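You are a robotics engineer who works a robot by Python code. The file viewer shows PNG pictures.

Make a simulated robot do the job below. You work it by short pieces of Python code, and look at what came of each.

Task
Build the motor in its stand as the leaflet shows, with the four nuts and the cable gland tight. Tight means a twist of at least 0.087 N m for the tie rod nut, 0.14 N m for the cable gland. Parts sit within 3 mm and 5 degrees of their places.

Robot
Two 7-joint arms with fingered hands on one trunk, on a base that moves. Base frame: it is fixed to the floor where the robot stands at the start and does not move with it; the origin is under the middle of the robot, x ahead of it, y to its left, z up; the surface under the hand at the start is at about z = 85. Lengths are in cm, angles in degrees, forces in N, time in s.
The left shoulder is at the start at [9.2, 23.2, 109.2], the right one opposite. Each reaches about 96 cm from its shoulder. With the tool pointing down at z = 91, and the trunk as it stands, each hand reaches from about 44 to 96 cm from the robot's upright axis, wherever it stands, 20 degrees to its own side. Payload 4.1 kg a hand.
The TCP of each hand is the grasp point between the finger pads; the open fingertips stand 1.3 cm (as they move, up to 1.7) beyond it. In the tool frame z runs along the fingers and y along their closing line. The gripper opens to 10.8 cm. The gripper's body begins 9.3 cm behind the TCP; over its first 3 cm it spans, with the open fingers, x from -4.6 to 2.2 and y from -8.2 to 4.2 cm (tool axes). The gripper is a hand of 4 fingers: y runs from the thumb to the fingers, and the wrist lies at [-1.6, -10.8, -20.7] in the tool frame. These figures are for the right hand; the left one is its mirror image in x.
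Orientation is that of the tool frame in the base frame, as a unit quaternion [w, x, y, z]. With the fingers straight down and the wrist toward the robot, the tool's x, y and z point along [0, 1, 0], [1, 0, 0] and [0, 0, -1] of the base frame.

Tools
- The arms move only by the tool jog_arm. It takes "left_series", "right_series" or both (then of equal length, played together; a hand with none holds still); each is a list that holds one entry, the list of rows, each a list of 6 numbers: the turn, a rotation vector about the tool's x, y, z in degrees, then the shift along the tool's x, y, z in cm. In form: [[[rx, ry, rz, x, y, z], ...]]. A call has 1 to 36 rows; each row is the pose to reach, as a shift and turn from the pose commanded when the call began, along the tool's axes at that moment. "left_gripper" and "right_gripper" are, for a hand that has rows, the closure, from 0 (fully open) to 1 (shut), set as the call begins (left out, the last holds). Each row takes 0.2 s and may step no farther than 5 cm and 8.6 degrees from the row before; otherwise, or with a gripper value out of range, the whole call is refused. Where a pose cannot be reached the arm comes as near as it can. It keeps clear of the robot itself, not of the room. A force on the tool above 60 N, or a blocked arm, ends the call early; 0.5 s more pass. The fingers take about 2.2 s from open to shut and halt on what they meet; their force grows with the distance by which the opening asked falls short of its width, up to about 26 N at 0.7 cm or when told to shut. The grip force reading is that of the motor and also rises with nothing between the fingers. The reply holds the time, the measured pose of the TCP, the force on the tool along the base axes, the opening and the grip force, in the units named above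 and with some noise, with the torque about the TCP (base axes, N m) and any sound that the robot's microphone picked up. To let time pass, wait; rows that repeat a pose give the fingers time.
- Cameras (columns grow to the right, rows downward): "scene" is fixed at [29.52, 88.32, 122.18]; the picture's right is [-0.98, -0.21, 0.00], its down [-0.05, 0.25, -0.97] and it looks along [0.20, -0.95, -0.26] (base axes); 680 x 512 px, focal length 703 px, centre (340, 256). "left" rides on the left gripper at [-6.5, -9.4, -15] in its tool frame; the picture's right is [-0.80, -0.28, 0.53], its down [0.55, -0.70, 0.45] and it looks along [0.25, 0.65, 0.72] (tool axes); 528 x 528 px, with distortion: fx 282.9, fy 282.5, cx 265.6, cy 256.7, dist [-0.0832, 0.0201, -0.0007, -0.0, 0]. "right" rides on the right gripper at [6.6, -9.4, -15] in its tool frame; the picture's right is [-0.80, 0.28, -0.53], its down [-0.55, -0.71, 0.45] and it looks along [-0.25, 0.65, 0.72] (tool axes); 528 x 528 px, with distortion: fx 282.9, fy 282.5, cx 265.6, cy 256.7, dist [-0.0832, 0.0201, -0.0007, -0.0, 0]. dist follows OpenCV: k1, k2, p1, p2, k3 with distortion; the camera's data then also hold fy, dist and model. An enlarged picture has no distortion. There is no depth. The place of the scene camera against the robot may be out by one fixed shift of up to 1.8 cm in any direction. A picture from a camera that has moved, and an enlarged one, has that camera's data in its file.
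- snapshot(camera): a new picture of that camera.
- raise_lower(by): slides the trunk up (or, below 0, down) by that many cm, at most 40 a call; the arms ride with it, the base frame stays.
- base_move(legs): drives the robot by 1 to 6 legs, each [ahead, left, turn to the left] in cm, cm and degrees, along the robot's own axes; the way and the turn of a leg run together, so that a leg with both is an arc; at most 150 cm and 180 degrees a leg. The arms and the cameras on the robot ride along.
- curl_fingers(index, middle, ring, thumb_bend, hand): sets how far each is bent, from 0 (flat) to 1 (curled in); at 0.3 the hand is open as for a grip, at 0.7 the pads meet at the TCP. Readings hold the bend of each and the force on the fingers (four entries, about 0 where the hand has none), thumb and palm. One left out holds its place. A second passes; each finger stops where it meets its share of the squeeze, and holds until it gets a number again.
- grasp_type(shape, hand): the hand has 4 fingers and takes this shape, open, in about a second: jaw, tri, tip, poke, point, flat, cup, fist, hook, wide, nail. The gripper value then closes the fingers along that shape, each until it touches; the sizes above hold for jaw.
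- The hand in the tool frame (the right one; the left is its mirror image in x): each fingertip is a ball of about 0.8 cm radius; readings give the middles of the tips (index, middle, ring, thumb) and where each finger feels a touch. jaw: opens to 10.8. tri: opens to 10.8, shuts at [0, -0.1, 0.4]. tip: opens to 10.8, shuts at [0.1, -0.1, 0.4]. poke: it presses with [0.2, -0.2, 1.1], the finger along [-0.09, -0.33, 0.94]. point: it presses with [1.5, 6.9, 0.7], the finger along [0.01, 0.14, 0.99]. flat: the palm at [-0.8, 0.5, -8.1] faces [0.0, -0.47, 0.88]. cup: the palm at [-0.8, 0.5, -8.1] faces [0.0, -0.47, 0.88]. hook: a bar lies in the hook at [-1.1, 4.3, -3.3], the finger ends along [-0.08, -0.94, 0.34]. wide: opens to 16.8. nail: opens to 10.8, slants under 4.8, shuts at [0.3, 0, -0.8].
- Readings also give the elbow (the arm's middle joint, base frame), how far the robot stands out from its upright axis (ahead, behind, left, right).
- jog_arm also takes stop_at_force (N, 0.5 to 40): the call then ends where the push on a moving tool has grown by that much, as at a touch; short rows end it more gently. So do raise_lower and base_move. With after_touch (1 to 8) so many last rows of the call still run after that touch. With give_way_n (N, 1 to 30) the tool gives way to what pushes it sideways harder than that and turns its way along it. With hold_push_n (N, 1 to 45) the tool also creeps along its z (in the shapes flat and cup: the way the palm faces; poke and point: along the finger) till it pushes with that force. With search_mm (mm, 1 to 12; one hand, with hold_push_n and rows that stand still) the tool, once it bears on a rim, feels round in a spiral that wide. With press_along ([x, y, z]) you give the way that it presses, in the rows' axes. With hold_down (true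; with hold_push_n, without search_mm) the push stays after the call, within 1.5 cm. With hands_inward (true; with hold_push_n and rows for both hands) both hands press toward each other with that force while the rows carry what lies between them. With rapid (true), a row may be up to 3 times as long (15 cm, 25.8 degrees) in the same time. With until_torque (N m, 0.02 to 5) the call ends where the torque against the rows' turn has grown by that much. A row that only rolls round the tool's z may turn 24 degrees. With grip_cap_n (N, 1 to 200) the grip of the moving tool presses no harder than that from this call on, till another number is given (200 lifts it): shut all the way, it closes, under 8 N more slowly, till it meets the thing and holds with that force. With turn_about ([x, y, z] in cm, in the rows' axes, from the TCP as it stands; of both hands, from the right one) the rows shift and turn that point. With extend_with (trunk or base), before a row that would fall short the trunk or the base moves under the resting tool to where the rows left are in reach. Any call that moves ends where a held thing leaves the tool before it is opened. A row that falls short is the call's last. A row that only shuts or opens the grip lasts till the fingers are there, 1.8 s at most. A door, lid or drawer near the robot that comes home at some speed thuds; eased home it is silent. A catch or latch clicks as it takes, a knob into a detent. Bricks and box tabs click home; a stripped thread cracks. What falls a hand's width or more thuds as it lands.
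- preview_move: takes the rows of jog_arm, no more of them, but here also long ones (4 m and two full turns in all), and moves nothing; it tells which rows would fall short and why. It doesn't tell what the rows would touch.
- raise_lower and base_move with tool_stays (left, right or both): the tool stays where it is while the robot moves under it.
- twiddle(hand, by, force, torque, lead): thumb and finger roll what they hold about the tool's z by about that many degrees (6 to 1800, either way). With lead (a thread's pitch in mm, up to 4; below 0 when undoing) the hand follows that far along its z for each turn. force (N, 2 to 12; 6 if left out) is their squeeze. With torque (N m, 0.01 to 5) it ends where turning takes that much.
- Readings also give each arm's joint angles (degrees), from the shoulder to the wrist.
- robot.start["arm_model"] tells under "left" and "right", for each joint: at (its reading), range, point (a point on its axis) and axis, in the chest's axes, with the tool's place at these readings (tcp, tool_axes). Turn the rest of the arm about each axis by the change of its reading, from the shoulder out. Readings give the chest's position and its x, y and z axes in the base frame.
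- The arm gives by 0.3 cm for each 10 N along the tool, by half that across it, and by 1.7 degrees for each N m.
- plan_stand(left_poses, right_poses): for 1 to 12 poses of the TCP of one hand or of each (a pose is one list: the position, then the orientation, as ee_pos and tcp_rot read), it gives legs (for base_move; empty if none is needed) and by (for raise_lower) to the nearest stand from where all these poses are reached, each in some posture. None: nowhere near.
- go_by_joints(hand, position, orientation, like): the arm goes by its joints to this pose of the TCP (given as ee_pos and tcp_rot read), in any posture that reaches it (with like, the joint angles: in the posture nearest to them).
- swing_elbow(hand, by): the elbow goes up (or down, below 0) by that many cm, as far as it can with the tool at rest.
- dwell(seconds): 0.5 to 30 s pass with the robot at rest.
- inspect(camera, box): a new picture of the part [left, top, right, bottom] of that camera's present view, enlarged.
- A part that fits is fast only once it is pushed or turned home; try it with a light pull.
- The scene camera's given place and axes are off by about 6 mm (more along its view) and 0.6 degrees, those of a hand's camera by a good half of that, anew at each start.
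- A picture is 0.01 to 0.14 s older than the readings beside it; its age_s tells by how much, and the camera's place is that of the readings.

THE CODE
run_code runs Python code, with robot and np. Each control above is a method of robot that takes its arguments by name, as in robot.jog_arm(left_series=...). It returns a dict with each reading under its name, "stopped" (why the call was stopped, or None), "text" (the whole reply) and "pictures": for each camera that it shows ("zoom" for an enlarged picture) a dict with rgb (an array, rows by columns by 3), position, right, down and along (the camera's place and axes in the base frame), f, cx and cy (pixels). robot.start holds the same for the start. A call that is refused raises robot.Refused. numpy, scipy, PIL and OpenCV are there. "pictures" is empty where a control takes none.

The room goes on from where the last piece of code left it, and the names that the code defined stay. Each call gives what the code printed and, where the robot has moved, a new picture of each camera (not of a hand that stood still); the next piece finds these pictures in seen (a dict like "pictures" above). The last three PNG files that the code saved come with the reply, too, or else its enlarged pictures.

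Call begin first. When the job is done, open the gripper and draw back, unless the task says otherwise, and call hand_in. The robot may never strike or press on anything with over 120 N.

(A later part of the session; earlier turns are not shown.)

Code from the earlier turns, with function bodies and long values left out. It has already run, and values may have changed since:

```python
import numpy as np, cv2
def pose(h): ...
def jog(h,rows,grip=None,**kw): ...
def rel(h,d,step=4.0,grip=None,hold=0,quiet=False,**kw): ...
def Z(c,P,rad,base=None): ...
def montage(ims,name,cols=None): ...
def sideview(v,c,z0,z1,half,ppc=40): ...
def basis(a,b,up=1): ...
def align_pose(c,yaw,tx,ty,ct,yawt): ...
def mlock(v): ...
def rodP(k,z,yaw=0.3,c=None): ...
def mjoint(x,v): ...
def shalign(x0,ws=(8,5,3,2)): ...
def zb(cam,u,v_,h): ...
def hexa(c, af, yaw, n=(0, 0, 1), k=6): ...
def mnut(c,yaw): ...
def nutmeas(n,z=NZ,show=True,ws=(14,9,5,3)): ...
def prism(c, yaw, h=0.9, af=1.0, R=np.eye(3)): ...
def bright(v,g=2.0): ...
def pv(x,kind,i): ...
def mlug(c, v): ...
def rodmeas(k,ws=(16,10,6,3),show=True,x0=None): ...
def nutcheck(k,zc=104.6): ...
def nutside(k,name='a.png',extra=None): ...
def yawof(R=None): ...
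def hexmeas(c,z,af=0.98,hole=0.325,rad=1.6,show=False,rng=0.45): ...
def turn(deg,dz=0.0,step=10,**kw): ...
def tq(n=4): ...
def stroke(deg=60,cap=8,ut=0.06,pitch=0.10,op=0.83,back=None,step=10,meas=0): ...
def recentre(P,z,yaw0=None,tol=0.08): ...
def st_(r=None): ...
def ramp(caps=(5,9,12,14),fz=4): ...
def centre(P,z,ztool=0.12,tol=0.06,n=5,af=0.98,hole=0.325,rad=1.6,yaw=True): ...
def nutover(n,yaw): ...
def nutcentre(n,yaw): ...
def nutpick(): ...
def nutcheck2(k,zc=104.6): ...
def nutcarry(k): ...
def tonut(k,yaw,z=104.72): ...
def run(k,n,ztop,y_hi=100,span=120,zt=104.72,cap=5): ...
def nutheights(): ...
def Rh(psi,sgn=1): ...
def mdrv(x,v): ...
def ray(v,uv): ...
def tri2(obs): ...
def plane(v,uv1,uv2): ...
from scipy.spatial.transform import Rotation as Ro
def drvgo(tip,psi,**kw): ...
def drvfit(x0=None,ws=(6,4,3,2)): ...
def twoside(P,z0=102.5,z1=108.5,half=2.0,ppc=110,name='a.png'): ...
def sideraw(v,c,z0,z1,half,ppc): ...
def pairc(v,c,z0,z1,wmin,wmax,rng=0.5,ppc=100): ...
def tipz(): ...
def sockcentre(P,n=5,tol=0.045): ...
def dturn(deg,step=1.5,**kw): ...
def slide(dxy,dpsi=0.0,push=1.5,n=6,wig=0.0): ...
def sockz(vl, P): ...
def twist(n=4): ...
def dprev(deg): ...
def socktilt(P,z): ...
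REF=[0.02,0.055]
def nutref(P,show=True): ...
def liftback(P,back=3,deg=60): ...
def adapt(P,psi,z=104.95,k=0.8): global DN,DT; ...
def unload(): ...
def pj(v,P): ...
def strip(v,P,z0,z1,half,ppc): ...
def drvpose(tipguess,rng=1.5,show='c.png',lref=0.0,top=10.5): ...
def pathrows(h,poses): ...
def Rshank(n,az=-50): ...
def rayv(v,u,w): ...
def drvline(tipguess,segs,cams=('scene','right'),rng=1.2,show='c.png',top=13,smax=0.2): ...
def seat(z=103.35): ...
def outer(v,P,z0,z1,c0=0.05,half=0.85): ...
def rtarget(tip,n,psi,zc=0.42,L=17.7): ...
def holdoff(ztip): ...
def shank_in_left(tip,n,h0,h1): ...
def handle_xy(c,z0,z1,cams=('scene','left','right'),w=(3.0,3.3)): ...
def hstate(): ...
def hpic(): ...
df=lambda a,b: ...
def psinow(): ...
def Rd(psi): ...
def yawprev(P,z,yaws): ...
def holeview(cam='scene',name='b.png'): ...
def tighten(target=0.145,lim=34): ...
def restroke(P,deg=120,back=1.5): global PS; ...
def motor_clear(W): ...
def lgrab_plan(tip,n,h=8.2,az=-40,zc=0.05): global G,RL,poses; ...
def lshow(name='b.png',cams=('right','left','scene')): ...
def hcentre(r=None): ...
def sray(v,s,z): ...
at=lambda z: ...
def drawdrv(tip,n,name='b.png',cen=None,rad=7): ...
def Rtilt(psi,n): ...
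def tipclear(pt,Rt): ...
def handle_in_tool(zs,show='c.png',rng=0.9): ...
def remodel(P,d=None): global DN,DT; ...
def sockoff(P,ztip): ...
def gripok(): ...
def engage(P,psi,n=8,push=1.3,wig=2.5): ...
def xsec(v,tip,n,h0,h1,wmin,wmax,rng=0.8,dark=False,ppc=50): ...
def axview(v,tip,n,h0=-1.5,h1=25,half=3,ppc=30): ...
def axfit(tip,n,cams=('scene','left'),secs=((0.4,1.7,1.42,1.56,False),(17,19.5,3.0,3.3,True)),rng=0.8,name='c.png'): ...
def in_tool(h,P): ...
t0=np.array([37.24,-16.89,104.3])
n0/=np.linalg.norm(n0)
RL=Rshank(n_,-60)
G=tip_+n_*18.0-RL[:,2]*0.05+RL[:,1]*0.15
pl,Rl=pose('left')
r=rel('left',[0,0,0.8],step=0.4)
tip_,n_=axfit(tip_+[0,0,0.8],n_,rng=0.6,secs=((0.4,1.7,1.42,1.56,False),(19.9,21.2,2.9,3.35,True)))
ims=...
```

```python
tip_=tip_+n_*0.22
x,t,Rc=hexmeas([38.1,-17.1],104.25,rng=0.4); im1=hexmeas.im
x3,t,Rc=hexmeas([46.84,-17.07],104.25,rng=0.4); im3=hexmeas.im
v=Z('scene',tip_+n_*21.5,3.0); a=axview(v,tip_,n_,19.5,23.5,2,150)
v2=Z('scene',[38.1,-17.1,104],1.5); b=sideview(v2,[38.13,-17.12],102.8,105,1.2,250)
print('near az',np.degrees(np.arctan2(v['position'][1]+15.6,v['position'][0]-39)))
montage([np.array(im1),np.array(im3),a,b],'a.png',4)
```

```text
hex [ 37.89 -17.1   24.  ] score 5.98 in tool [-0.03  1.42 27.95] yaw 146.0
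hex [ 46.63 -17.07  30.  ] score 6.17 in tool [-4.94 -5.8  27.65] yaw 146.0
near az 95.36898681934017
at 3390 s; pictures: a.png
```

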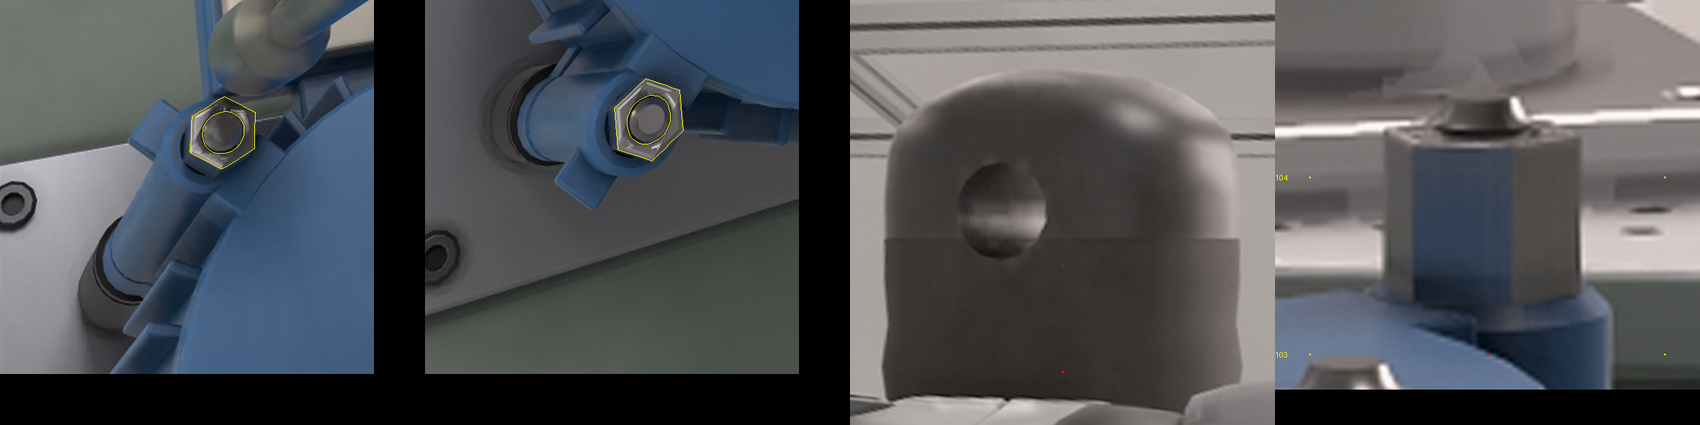

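```python
pl,Rl=pose('left'); LT=Rl.T@(tip_-pl); LN=Rl.T@n_; print(LT,LN)
def Rlv(az):
    R=Rh(az); n=R@LN; ax=np.cross(n,[0,0,1]); s=np.linalg.norm(ax)
    return R if s<1e-9 else Ro.from_rotvec(ax/s*np.arcsin(s)).as_matrix()@R
def laz():
    R=pose('left')[1]; return np.degrees(np.arctan2(R[1,2],R[0,2]))
def ltip():
    p,R=pose('left'); return p+R@LT
def lgo(tip,az,step=1.0,ang=4.0,hold=1,**kw):
    p,R=pose('left'); t0=p+R@LT; R1=Rlv(az); rv=Ro.from_matrix(R.T@R1).as_rotvec(); tip=np.array(tip,float)
    N=int(max(1,np.ceil(np.linalg.norm(tip-t0)/step),np.ceil(np.degrees(np.linalg.norm(rv))/ang))); ps=[]
    for i in range(1,N+1):
        f=i/N; Rn=R@Ro.from_rotvec(rv*f).as_matrix(); ps.append((t0+(tip-t0)*f-Rn@LT,Rn))
    r=jog('left',pathrows('left',ps+[ps[-1]]*hold),**kw); lrep(r); return r
def lrep(r):
    print('az %.1f'%laz(),'tip',ltip(),'F',r['left_wrist_force'],'T',r['left_torque'],'ff',r['left_finger forces'][:5],'w',r['left_gripper_width'],'touchz',[t and t[2] for t in (r.get('left_touch') or [])],r['stopped'],r.get('sound') or '', 'REACH' if 'out of reach' in r['text'] else '')
def lmodel(rng=0.4,name=None,upd_=True):
    global LT,LN
    p,R=pose('left'); t,n=axfit(p+R@LT,R@LN,rng=rng,secs=((0.4,1.7,1.42,1.56,False),(19.9,21.2,2.9,3.4,True)),name=name)
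    lt,ln=R.T@(t-p),R.T@n; print('LT',lt,'LN',ln*100,'at grip',lt-ln*lt[0]/ln[0])
    if upd_: LT,LN=lt,ln
    return t,n
def loff(P,name='a.png'):
    z=ltip()[2]; vs,vl=twoside(P,102.3,107.5,1.8,110,name); out=[]
    for v,lo,hi in ((vs,z+0.35,z+1.6),(vl,z+0.5,z+1.6)):
        s,w,e=pairc(v,P,lo,hi,1.44,1.54,rng=0.9); out.append((s,w,e))
    a,wa,_=pairc(vs,P,103.5,104.05,0.98,1.17,rng=0.3) if z>104.2 else (REF[0],0,0)
    b,wb,_=pairc(vl,P,102.0,102.9,1.38,1.56,rng=0.4)
    d=np.linalg.solve([out[0][2][:2],out[1][2][:2]],[out[0][0]-a,out[1][0]-b]); print('scene %.2f-%.2f (%.2f) left %.2f-%.2f (%.2f)'%(out[0][0],a,wa,out[1][0],b,wb),'d',d,'tipz %.2f'%z); return d
rel('right',[1,-2,3],quiet=True)
N2=np.array([38.13,-17.12])
r=lgo([N2[0],N2[1],105.1],-21.3,step=0.5,ang=4)
lmodel(); d=loff(N2)
```

```text
[17.95 -0.29  0.25] [-1.  0. -0.]
az -21.3 tip [ 38.11 -17.2  105.05] F [0.3, 0.5, -0.9] T [0.0, 0.01, -0.02] ff [6.9, 3.4, 2.4, 0.1, 11.9] w 2.64 touchz [0.23, 0.31, -0.02, 0.09] None  
scene h 0.4 off 0.08 w 1.44 | left h 0.4 off -0.01 w 1.50 | 
scene h 19.9 off 0.14 w 3.28 | left h 19.9 off 0.02 w 3.12 | 
tip [ 38.03 -17.2  105.05] n [-0. -0.  1.]
LT [17.95 -0.32  0.18] LN [-100.      0.11   -0.33] at grip [ 0.   -0.3   0.12]
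scene 0.10-0.06 (0.98) left 0.06-0.18 (1.48) d [-0.05  0.11] tipz 105.05
at 3395 s; pictures: scene, right, left, a.png
```

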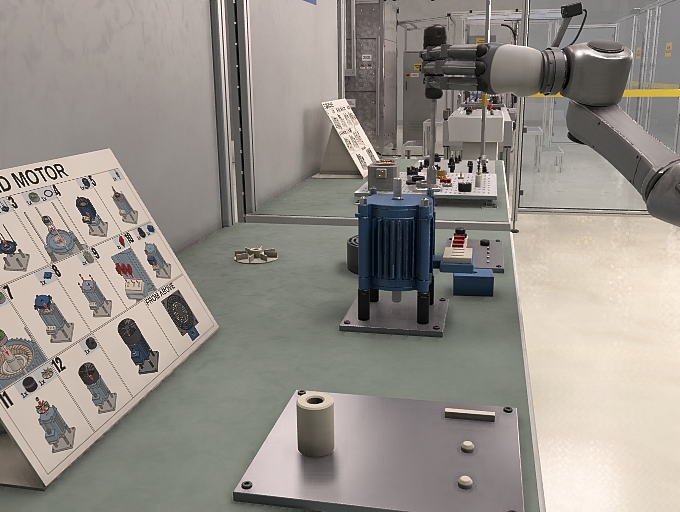

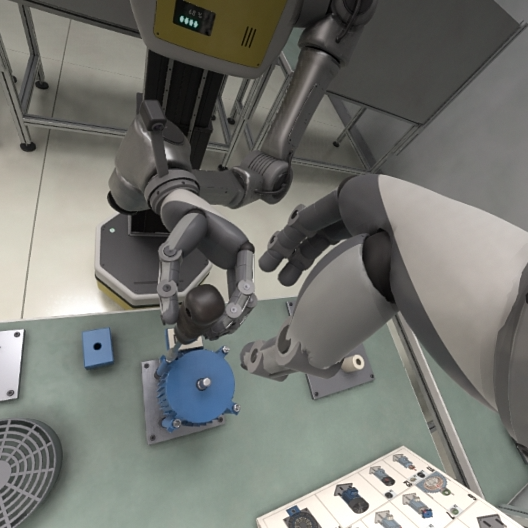

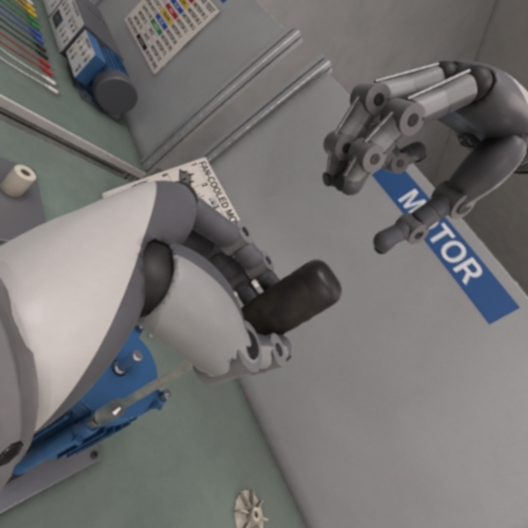

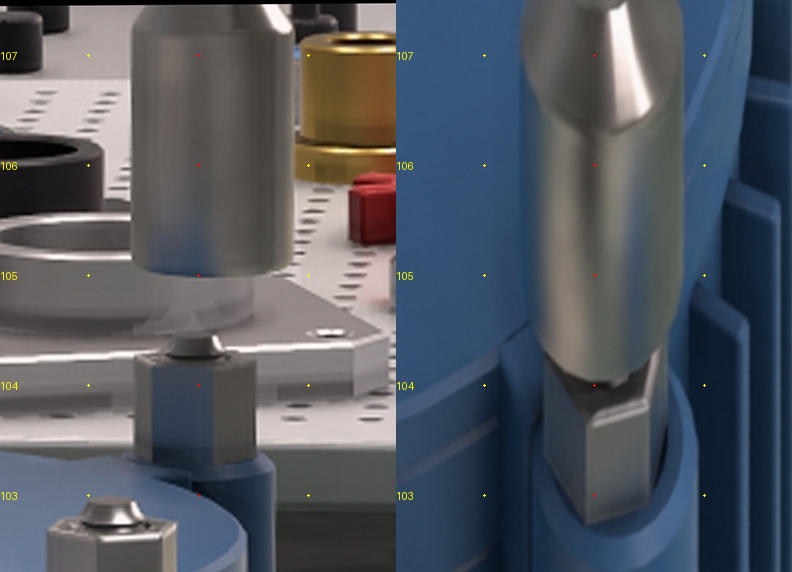

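```python
def loff(P,name='a.png',sref=None):
    z=ltip()[2]; vs,vl=twoside(P,102.3,107.5,1.8,110,name); out=[]
    for v,lo,hi in ((vs,z+0.25,z+1.6),(vl,z+0.2,z+1.2)):
        s,w,e=pairc(v,P,lo,hi,1.42,1.54,rng=0.9); out.append((s,w,e))
    a,wa=(sref,0) if sref is not None else pairc(vs,P,103.5,104.05,1.06,1.17,rng=0.3)[:2]
    b,wb,_=pairc(vl,P,103.3,min(103.9,max(103.45,z-0.7)),1.04,1.17,rng=0.4)
    d=np.linalg.solve([out[0][2][:2],out[1][2][:2]],[out[0][0]-a,out[1][0]-b]); print('scene %.2f-%.2f (%.2f) left %.2f-%.2f (%.2f)'%(out[0][0],a,wa,out[1][0],b,wb),'d',d,'tipz %.2f'%z); return d
def lrel(d,hold=1,step=0.3,**kw):
    R=pose('left')[1]; d=np.array(d,float); N=int(max(1,np.ceil(np.linalg.norm(d)/step))); dl=R.T@d
    rows=[[0,0,0]+[float(a) for a in dl*(i+1)/N] for i in range(N)]; r=jog('left',rows+[rows[-1]]*hold,**kw); lrep(r); return r
lrel([0.15,0,-0.5]); d=loff(N2)
```

```text
az -21.3 tip [ 38.04 -17.31 104.73] F [0.3, -0.7, -1.5] T [0.03, -0.02, 0.03] ff [6.9, 3.4, 2.3, 0.0, 12.0] w 2.69 touchz [0.36, 0.34, -0.05, 0.12] None  
scene -0.07--0.02 (1.08) left 0.13--0.02 (1.15) d [ 0.06 -0.14] tipz 104.73
at 3396 s; pictures: scene, left, a.png
```

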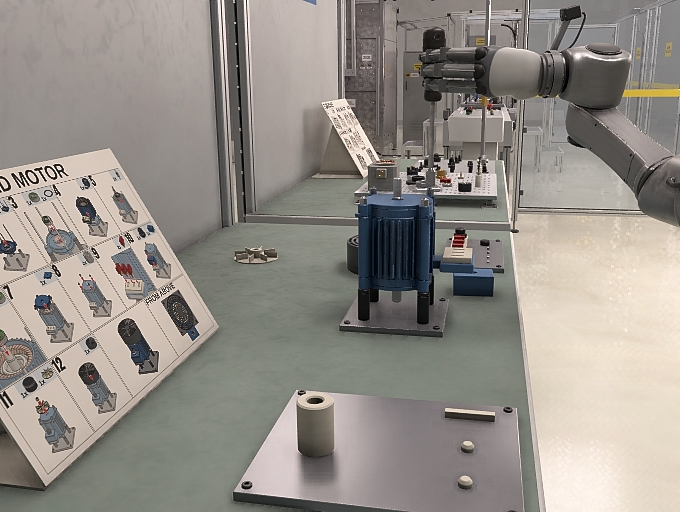

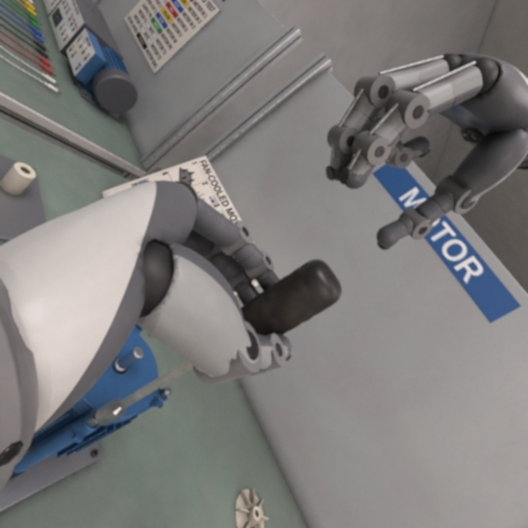

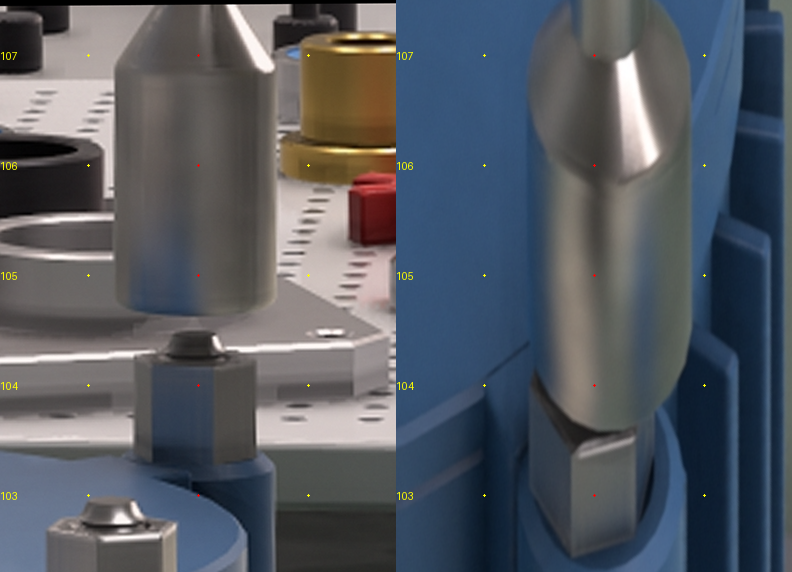

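```python
lrel([0.0,0.15,-0.25],hold=2); d=loff(N2,sref=-0.02)
```

```text
az -21.3 tip [ 38.33 -17.09 104.43] F [-0.6, -0.7, -1.5] T [-0.01, 0.02, 0.01] ff [6.9, 3.6, 2.3, 0.0, 11.9] w 2.68 touchz [0.31, 0.33, -0.04, 0.15] None  
scene -0.18--0.02 (0.00) left 0.30-0.00 (1.14) d [ 0.18 -0.27] tipz 104.43
at 3397 s; pictures: scene, a.png
```

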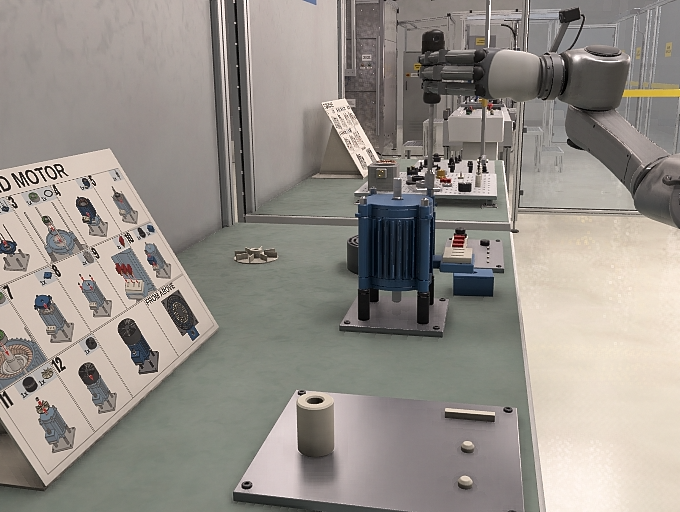

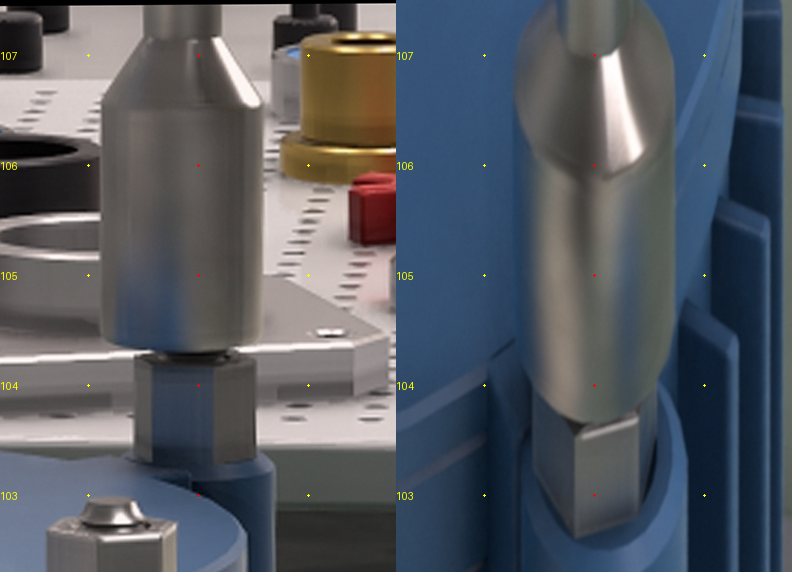

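```python
lrel([-0.10,0.0,0.0],hold=2); d=loff(N2,sref=-0.02)
```

```text
az -21.3 tip [ 38.15 -17.17 104.43] F [-0.7, -0.1, -0.8] T [0.04, 0.02, -0.01] ff [6.9, 3.4, 2.3, 0.0, 11.7] w 2.69 touchz [0.34, 0.29, -0.03, 0.07] None  
scene -0.12--0.02 (0.00) left 0.39-0.10 (1.13) d [ 0.12 -0.27] tipz 104.43
at 3398 s; pictures: scene, a.png
```

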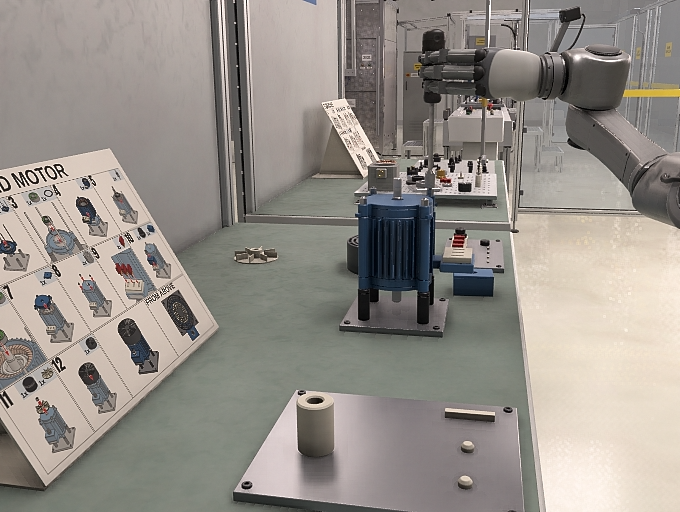

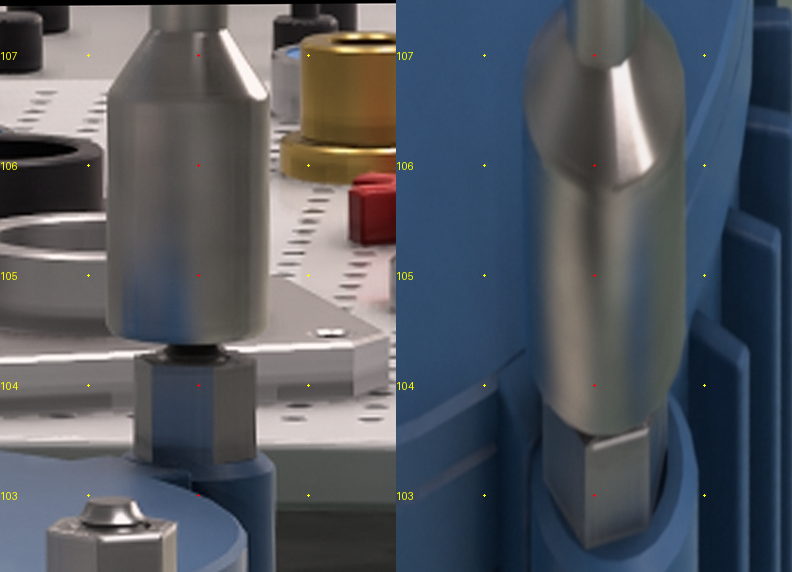

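```python
lrel([-0.08,0.0,0.0],hold=1)
lrel([0,0,-0.95],step=0.1,hold=0,stop_at_force=2.0); d=loff(N2,sref=-0.02)
```

```text
az -21.3 tip [ 38.07 -17.12 104.51] F [0.4, 0.1, -1.5] T [-0.02, 0.0, -0.01] ff [7.1, 3.4, 2.4, 0.0, 12.1] w 2.69 touchz [0.26, 0.32, 0.05, 0.0] None  
az -21.3 tip [ 38.08 -17.21 104.31] F [-0.6, -0.2, 0.9] T [-0.04, -0.01, -0.01] ff [7.2, 3.3, 1.9, 0.0, 11.5] w 2.68 touchz [0.27, 0.29, 0.05, -0.02] stopped in row 5 (left hand): the force on the tool changed by as much as was asked; the commanded pose now lies on the row's line, as far along as the tool got  
scene 0.09--0.02 (0.00) left 0.81-0.14 (1.14) d [-0.05 -0.69] tipz 104.31
at 3400 s; pictures: scene, a.png
```

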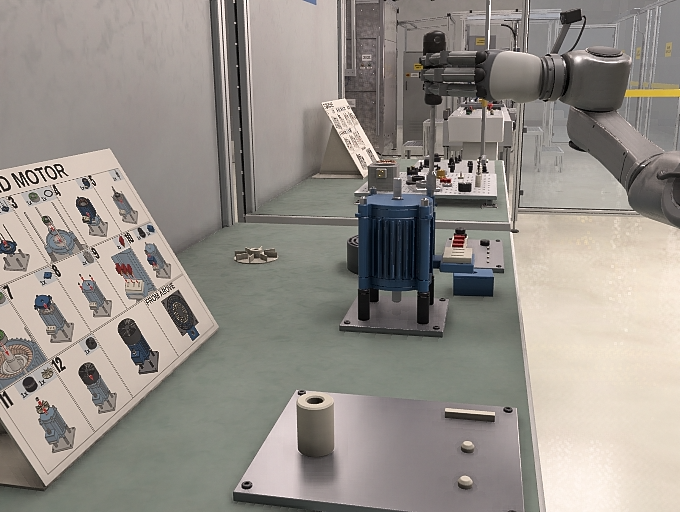

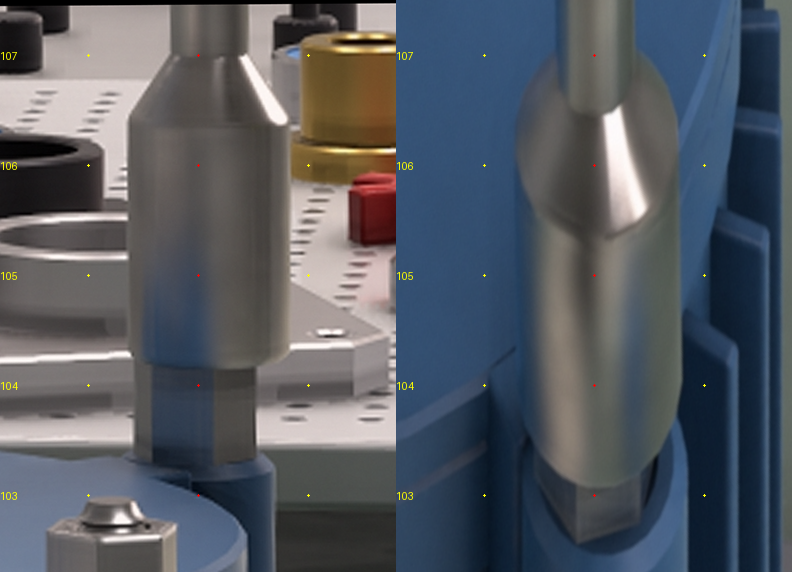

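```python
lrel([0.12,0.03,0.0],hold=2,step=0.04)
d=loff(N2,sref=-0.02)
```

```text
az -21.3 tip [ 38.21 -17.06 104.13] F [-0.9, 0.1, 0.6] T [-0.02, 0.01, -0.04] ff [7.2, 3.3, 2.0, 0.0, 11.4] w 2.68 touchz [0.31, 0.27, -0.01, -0.09] None  
scene 0.08--0.02 (0.00) left 0.84-0.25 (1.05) d [-0.05 -0.61] tipz 104.13
at 3402 s; pictures: scene, a.png
```

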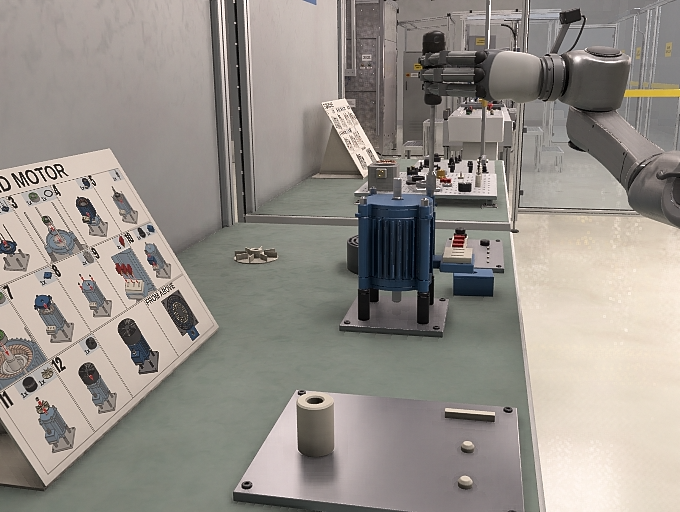

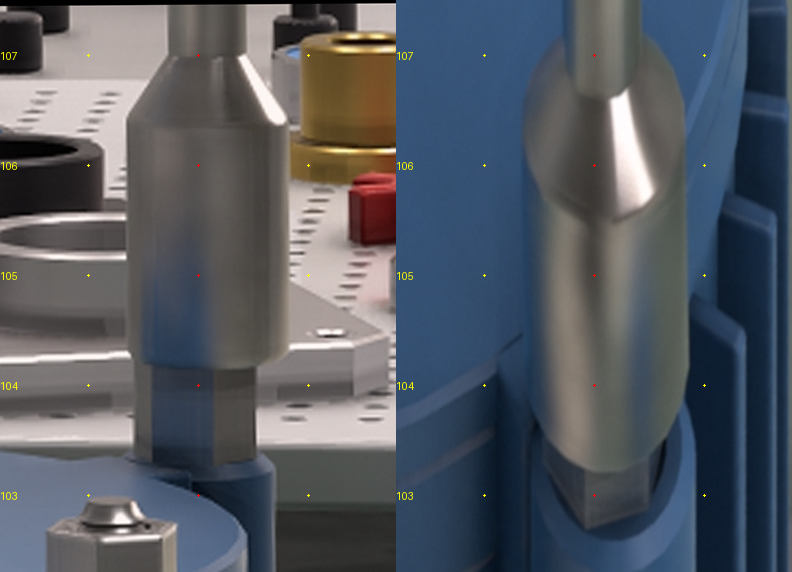

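```python
lrel([0.0,0.0,0.15],hold=2,step=0.08)
d=loff(N2,sref=-0.02)
```

```text
az -21.3 tip [ 38.26 -16.97 104.18] F [0.8, -0.4, -0.7] T [0.04, -0.01, 0.02] ff [6.9, 3.8, 2.0, 0.0, 11.0] w 2.7 touchz [0.22, 0.27, 0.01, -0.07] None  
scene 0.00--0.02 (0.00) left 0.40-0.08 (1.16) d [ 0.01 -0.31] tipz 104.18
at 3403 s; pictures: scene, a.png
```

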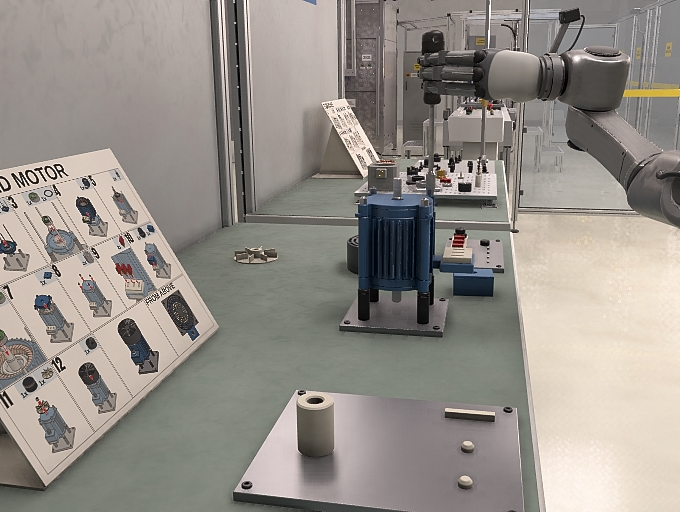

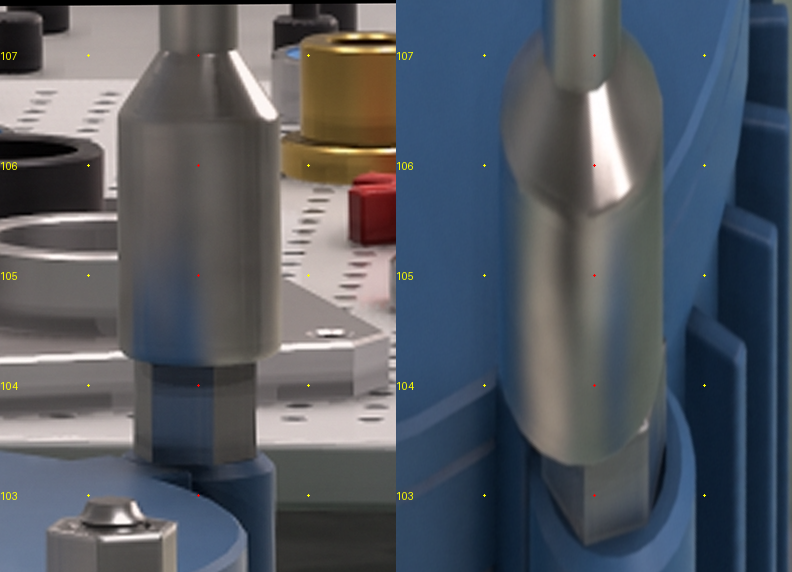

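```python
def loff(P,name='a.png',sref=None):
    z=ltip()[2]; vs,vl=twoside(P,102.3,107.5,1.8,110,name); out=[]
    s,w,e=pairc(vs,P,z+0.25,z+1.6,1.42,1.52,rng=0.5); out.append((s,w,e))
    c0=np.array(P[:2])-np.array(vl['position'][:2])
    s,w,e=pairc(vl,P,z+1.9,z+2.45,1.40,1.50,rng=0.35); out.append((s,w,e))
    a,wa=(sref,0) if sref is not None else pairc(vs,P,103.5,104.05,1.06,1.17,rng=0.3)[:2]
    b,wb,_=pairc(vl,P,103.15,103.6,1.04,1.17,rng=0.25)
    d=np.linalg.solve([out[0][2][:2],out[1][2][:2]],[out[0][0]-a,out[1][0]-b]); print('scene %.2f-%.2f (%.2f) left %.2f-%.2f (%.2f)'%(out[0][0],a,wa,out[1][0],b,wb),'d',d,'tipz %.2f'%z); return d
lrel([0.0,-0.16,0.0],hold=2,step=0.08)
d=loff(N2,sref=-0.02)
```

```text
az -21.3 tip [ 38.16 -17.26 104.27] F [0.6, -0.6, -1.6] T [-0.03, 0.05, 0.01] ff [7.0, 3.8, 1.9, 0.0, 11.0] w 2.72 touchz [0.31, 0.29, 0.01, 0.0] None  
scene 0.11--0.02 (0.00) left -0.01-0.15 (1.15) d [-0.14  0.14] tipz 104.27
at 3405 s; pictures: scene, a.png
```

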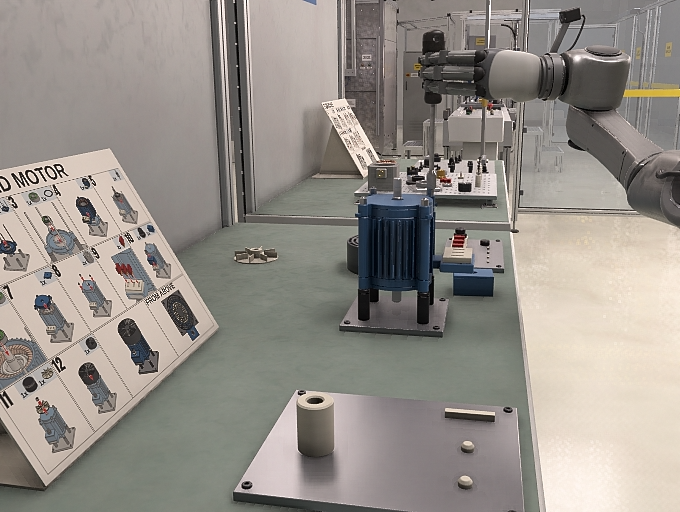

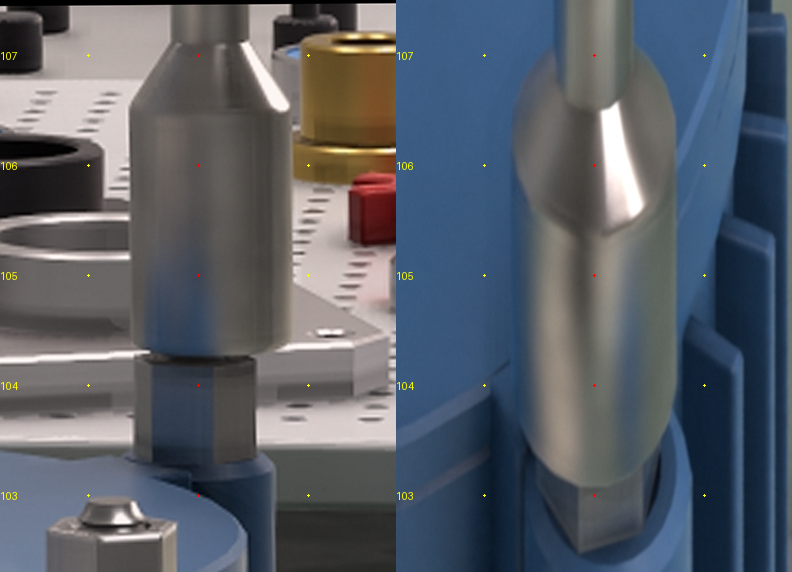

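```python
def loff(P,name='a.png',sref=None,face=0.12):
    z=ltip()[2]; vs,vl=twoside(P,102.3,109.5,1.8,90,name)
    s,w,e1=pairc(vs,P,z+0.25,z+1.6,1.42,1.52,rng=0.5)
    s2,w2,e2=pairc(vl,P,z+3.5,min(z+5,109.4),0.62,0.72,rng=0.5)
    a,wa=(sref,0) if sref is not None else pairc(vs,P,103.5,104.05,1.06,1.17,rng=0.3)[:2]
    b,wb,_=pairc(vl,P,102.72,103.05,0.53,0.60,rng=0.4); b-=face
    d=np.linalg.solve([e1[:2],e2[:2]],[s-a,s2-b]); print('scene %.2f-%.2f left %.2f(%.2f)-%.2f (%.2f)'%(s,a,s2,w2,b,wb),'d',d,'tipz %.2f'%z); return d
d=loff(N2,sref=-0.02)
lrel([0.1,0,1.0],hold=0,step=0.5); lrel([0,0,-0.3],hold=1)
d=loff(N2,sref=-0.02)
lrel(np.r_[-d*0.8,-0.25],hold=1); d=loff(N2,sref=-0.02)
lrel(np.r_[-d*0.8,-0.25],hold=1); d=loff(N2,sref=-0.02)
```

```text
scene 0.12--0.02 left 0.03(0.62)-0.03 (0.58) d [-0.14 -0.03] tipz 104.27
az -21.3 tip [ 38.31 -17.21 105.29] F [-0.3, -0.9, -1.9] T [0.03, -0.01, -0.03] ff [6.8, 3.5, 2.1, 0.0, 10.9] w 2.71 touchz [0.33, 0.29, 0.09, -0.04] None  
az -21.3 tip [ 38.49 -17.25 105.12] F [0.0, 0.0, -0.8] T [-0.01, 0.0, 0.0] ff [6.8, 3.2, 2.1, 0.0, 10.1] w 2.73 touchz [0.32, 0.3, 0.03, 0.02] None  
scene -0.18--0.02 left 0.13(0.62)--0.08 (0.58) d [ 0.18 -0.18] tipz 105.12
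az -21.3 tip [ 38.19 -17.13 104.75] F [-1.2, -0.1, -0.6] T [0.05, 0.01, 0.01] ff [6.6, 3.3, 2.1, 0.1, 9.9] w 2.73 touchz [0.34, 0.33, 0.05, 0.04] None  
scene 0.04--0.02 left -0.05(0.62)--0.04 (0.56) d [-0.06 -0.  ] tipz 104.75
az -21.3 tip [ 38.15 -17.   104.49] F [-0.7, -0.3, -1.8] T [0.01, 0.01, -0.01] ff [6.6, 3.3, 2.0, 0.0, 10.0] w 2.73 touchz [0.24, 0.31, 0.06, 0.02] None  
scene 0.08--0.02 left -0.10(0.62)--0.03 (0.57) d [-0.1   0.06] tipz 104.49
at 3409 s; pictures: scene, a.png
```

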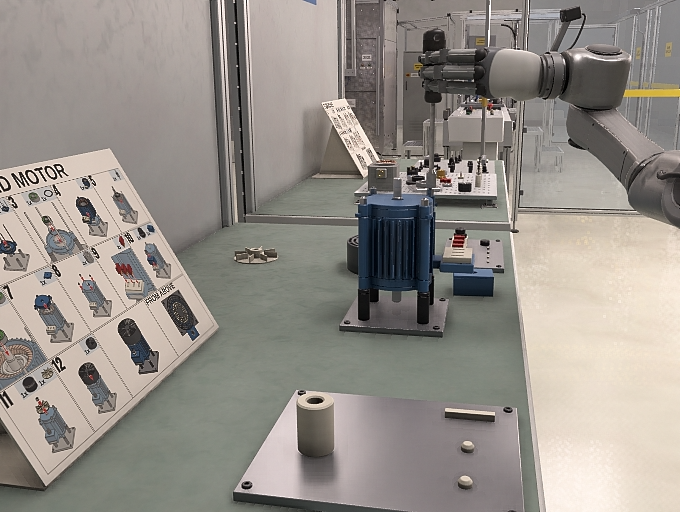

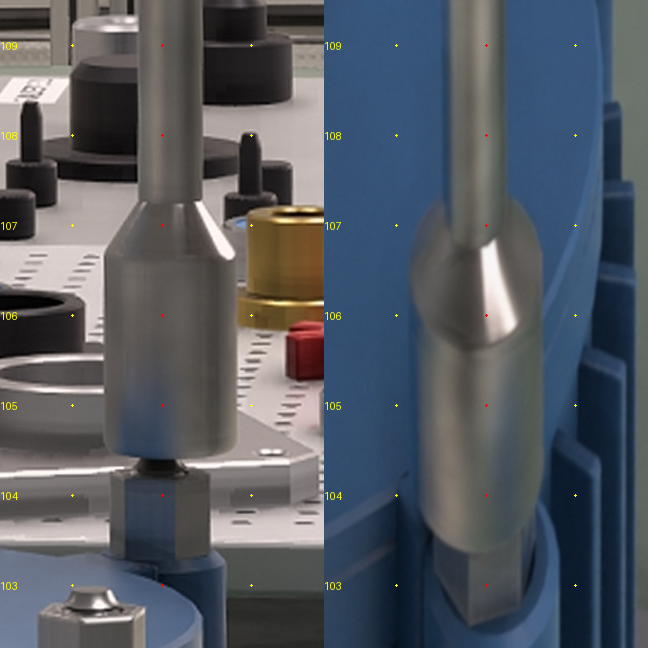

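```python
R=pose('left')[1]
rows=[[0,0,0]+[float(a) for a in R.T@np.array(q)] for q in [(0.09,-0.04,-0.05),(0.09,-0.04,-0.1)]+[(0.09,-0.04,-0.1-0.1*i) for i in range(1,10)]]
r=jog('left',rows,stop_at_force=2.0); lrep(r); d=loff(N2,sref=-0.02); lmodel(upd_=False)
```

```text
az -21.3 tip [ 38.3  -17.04 104.06] F [0.2, -0.3, -0.1] T [0.02, 0.02, 0.05] ff [6.8, 3.1, 1.7, 0.0, 10.0] w 2.73 touchz [0.37, 0.3, 0.0, 0.06] stopped in row 6 (left hand): the force on the tool changed by as much as was asked; the commanded pose now lies on the row's line, as far along as the tool got  
scene 0.00--0.02 left 0.02(0.62)--0.08 (0.59) d [-0.01 -0.11] tipz 104.06
scene h 0.4 off 0.15 w 1.42 | left h 0.4 off 0.30 w 1.48 | 
scene h 19.9 off 0.05 w 3.26 | left h 19.9 off -0.20 w 3.08 | 
tip [ 38.18 -17.39 104.06] n [-0.    0.02  1.  ]
LT [17.94 -0.7   0.19] LN [-99.96   2.69  -1.03] at grip [ 0.   -0.21  0.  ]
at 3410 s; pictures: scene, a.png
```

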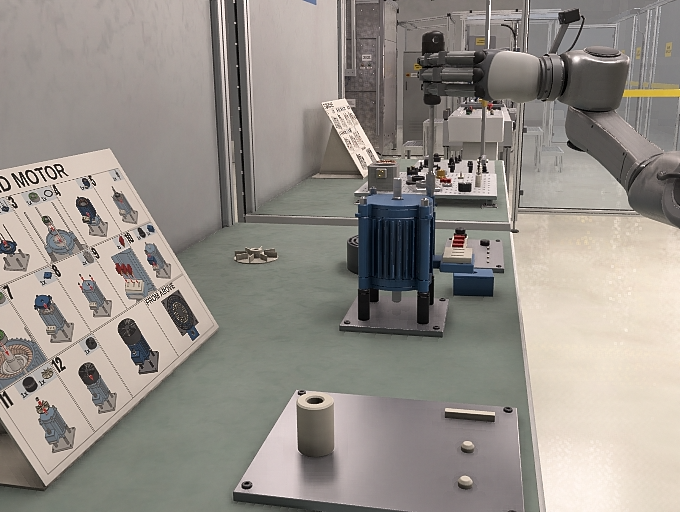

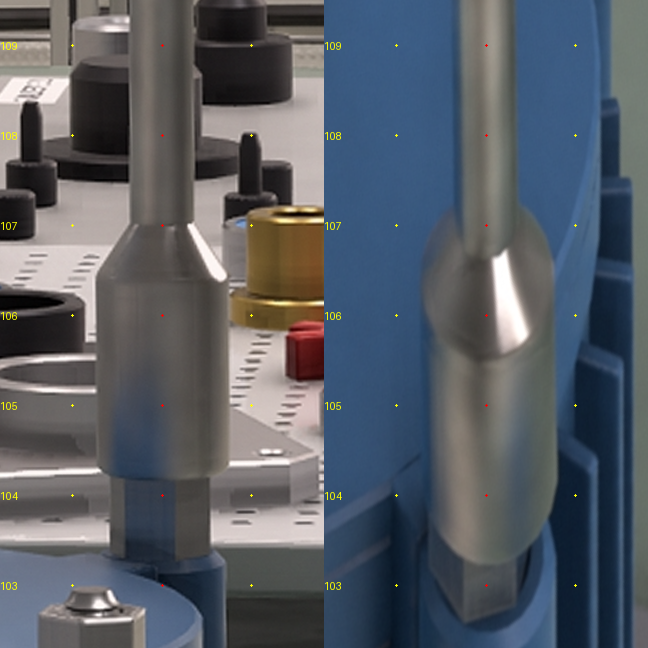

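```python
def lslide(d,dz=-0.1,wig=2.0,n=6,daz=0,**kw):
    R=pose('left')[1]; ax=R.T@np.array([0,0,1.]); rows=[]
    for i in range(1,n+1):
        f=i/n; a=daz*f+(wig*(-1)**i if i<n else 0)
        rows.append([float(x) for x in np.r_[ax*a,R.T@np.array([d[0]*f,d[1]*f,dz*f])]])
    r=jog('left',rows+[rows[-1]],turn_about=[float(a) for a in LT],**kw); lrep(r); return r
lslide([0,0.16],dz=-0.08); d=loff(N2,sref=-0.02)
```

```text
az -21.4 tip [ 38.35 -17.16 104.1 ] F [0.0, -0.4, 0.2] T [-0.03, 0.05, 0.01] ff [6.8, 3.4, 1.7, 0.0, 10.1] w 2.68 touchz [0.24, 0.27, -0.02, 0.07] None  
scene -0.01--0.02 left 0.02(0.62)--0.04 (0.59) d [ 0.   -0.07] tipz 104.10
at 3412 s; pictures: scene, a.png
```

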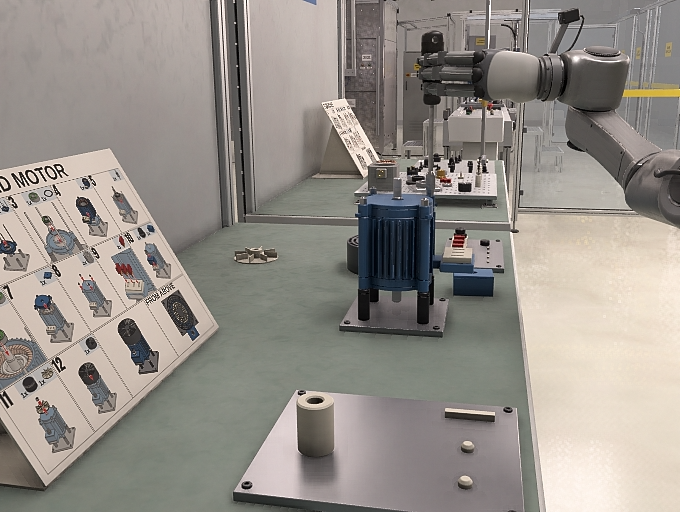

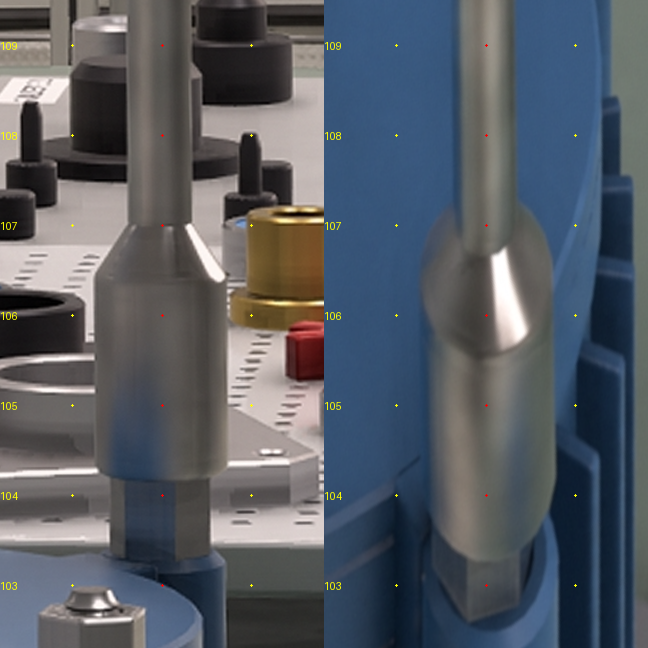

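```python
lslide([0,0.12],dz=-0.05,wig=3.5); d=loff(N2,sref=-0.02)
```

```text
az -21.2 tip [ 38.24 -16.94 104.13] F [-1.0, -0.5, -0.6] T [-0.09, 0.02, 0.01] ff [6.8, 3.0, 1.9, 0.1, 10.3] w 2.7 touchz [0.25, 0.23, -0.04, -0.12] None  
scene -0.02--0.02 left -0.11(0.62)--0.10 (0.58) d [0.   0.01] tipz 104.13
at 3414 s; pictures: scene, a.png
```

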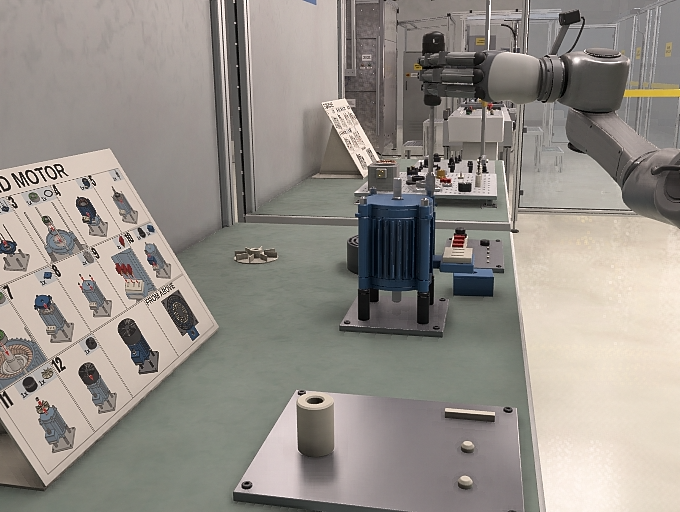

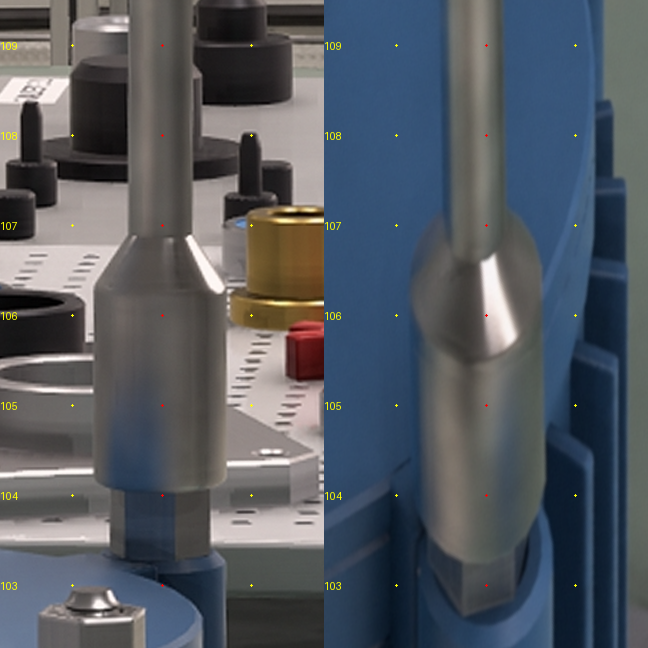

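```python
lrel([0,0,-0.55],step=0.12,hold=0,stop_at_force=3.0); d=loff(N2,sref=-0.02)
p,R=pose('left'); t=np.r_[N2+[0.02,0.0],ltip()[2]]
for cam in ('scene','left'):
    v=Z(cam,t+[0,0,20.5],3.5); print(cam,xsec(v,t,np.array([0,0,1.]),19.9,21.2,2.9,3.4,0.8,True))
print(in_tool('left',t))
```

```text
az -21.2 tip [ 38.34 -16.93 103.48] F [-0.5, -0.2, 1.3] T [-0.06, 0.01, 0.0] ff [6.9, 3.1, 1.8, 0.0, 10.3] w 2.7 touchz [0.3, 0.19, -0.01, 0.01] None  
scene -0.03--0.02 left 0.02(0.62)-0.19 (0.60) d [-0.    0.17] tipz 103.48
scene (np.float64(-0.029999999999998916), 3.26, array([-1.  , -0.08,  0.  ]))
left (np.float64(-0.349999999999999), 3.06, array([ 0.16, -0.99,  0.  ]))
[17.94 -0.56  0.07]
at 3416 s; pictures: scene, left, a.png
```

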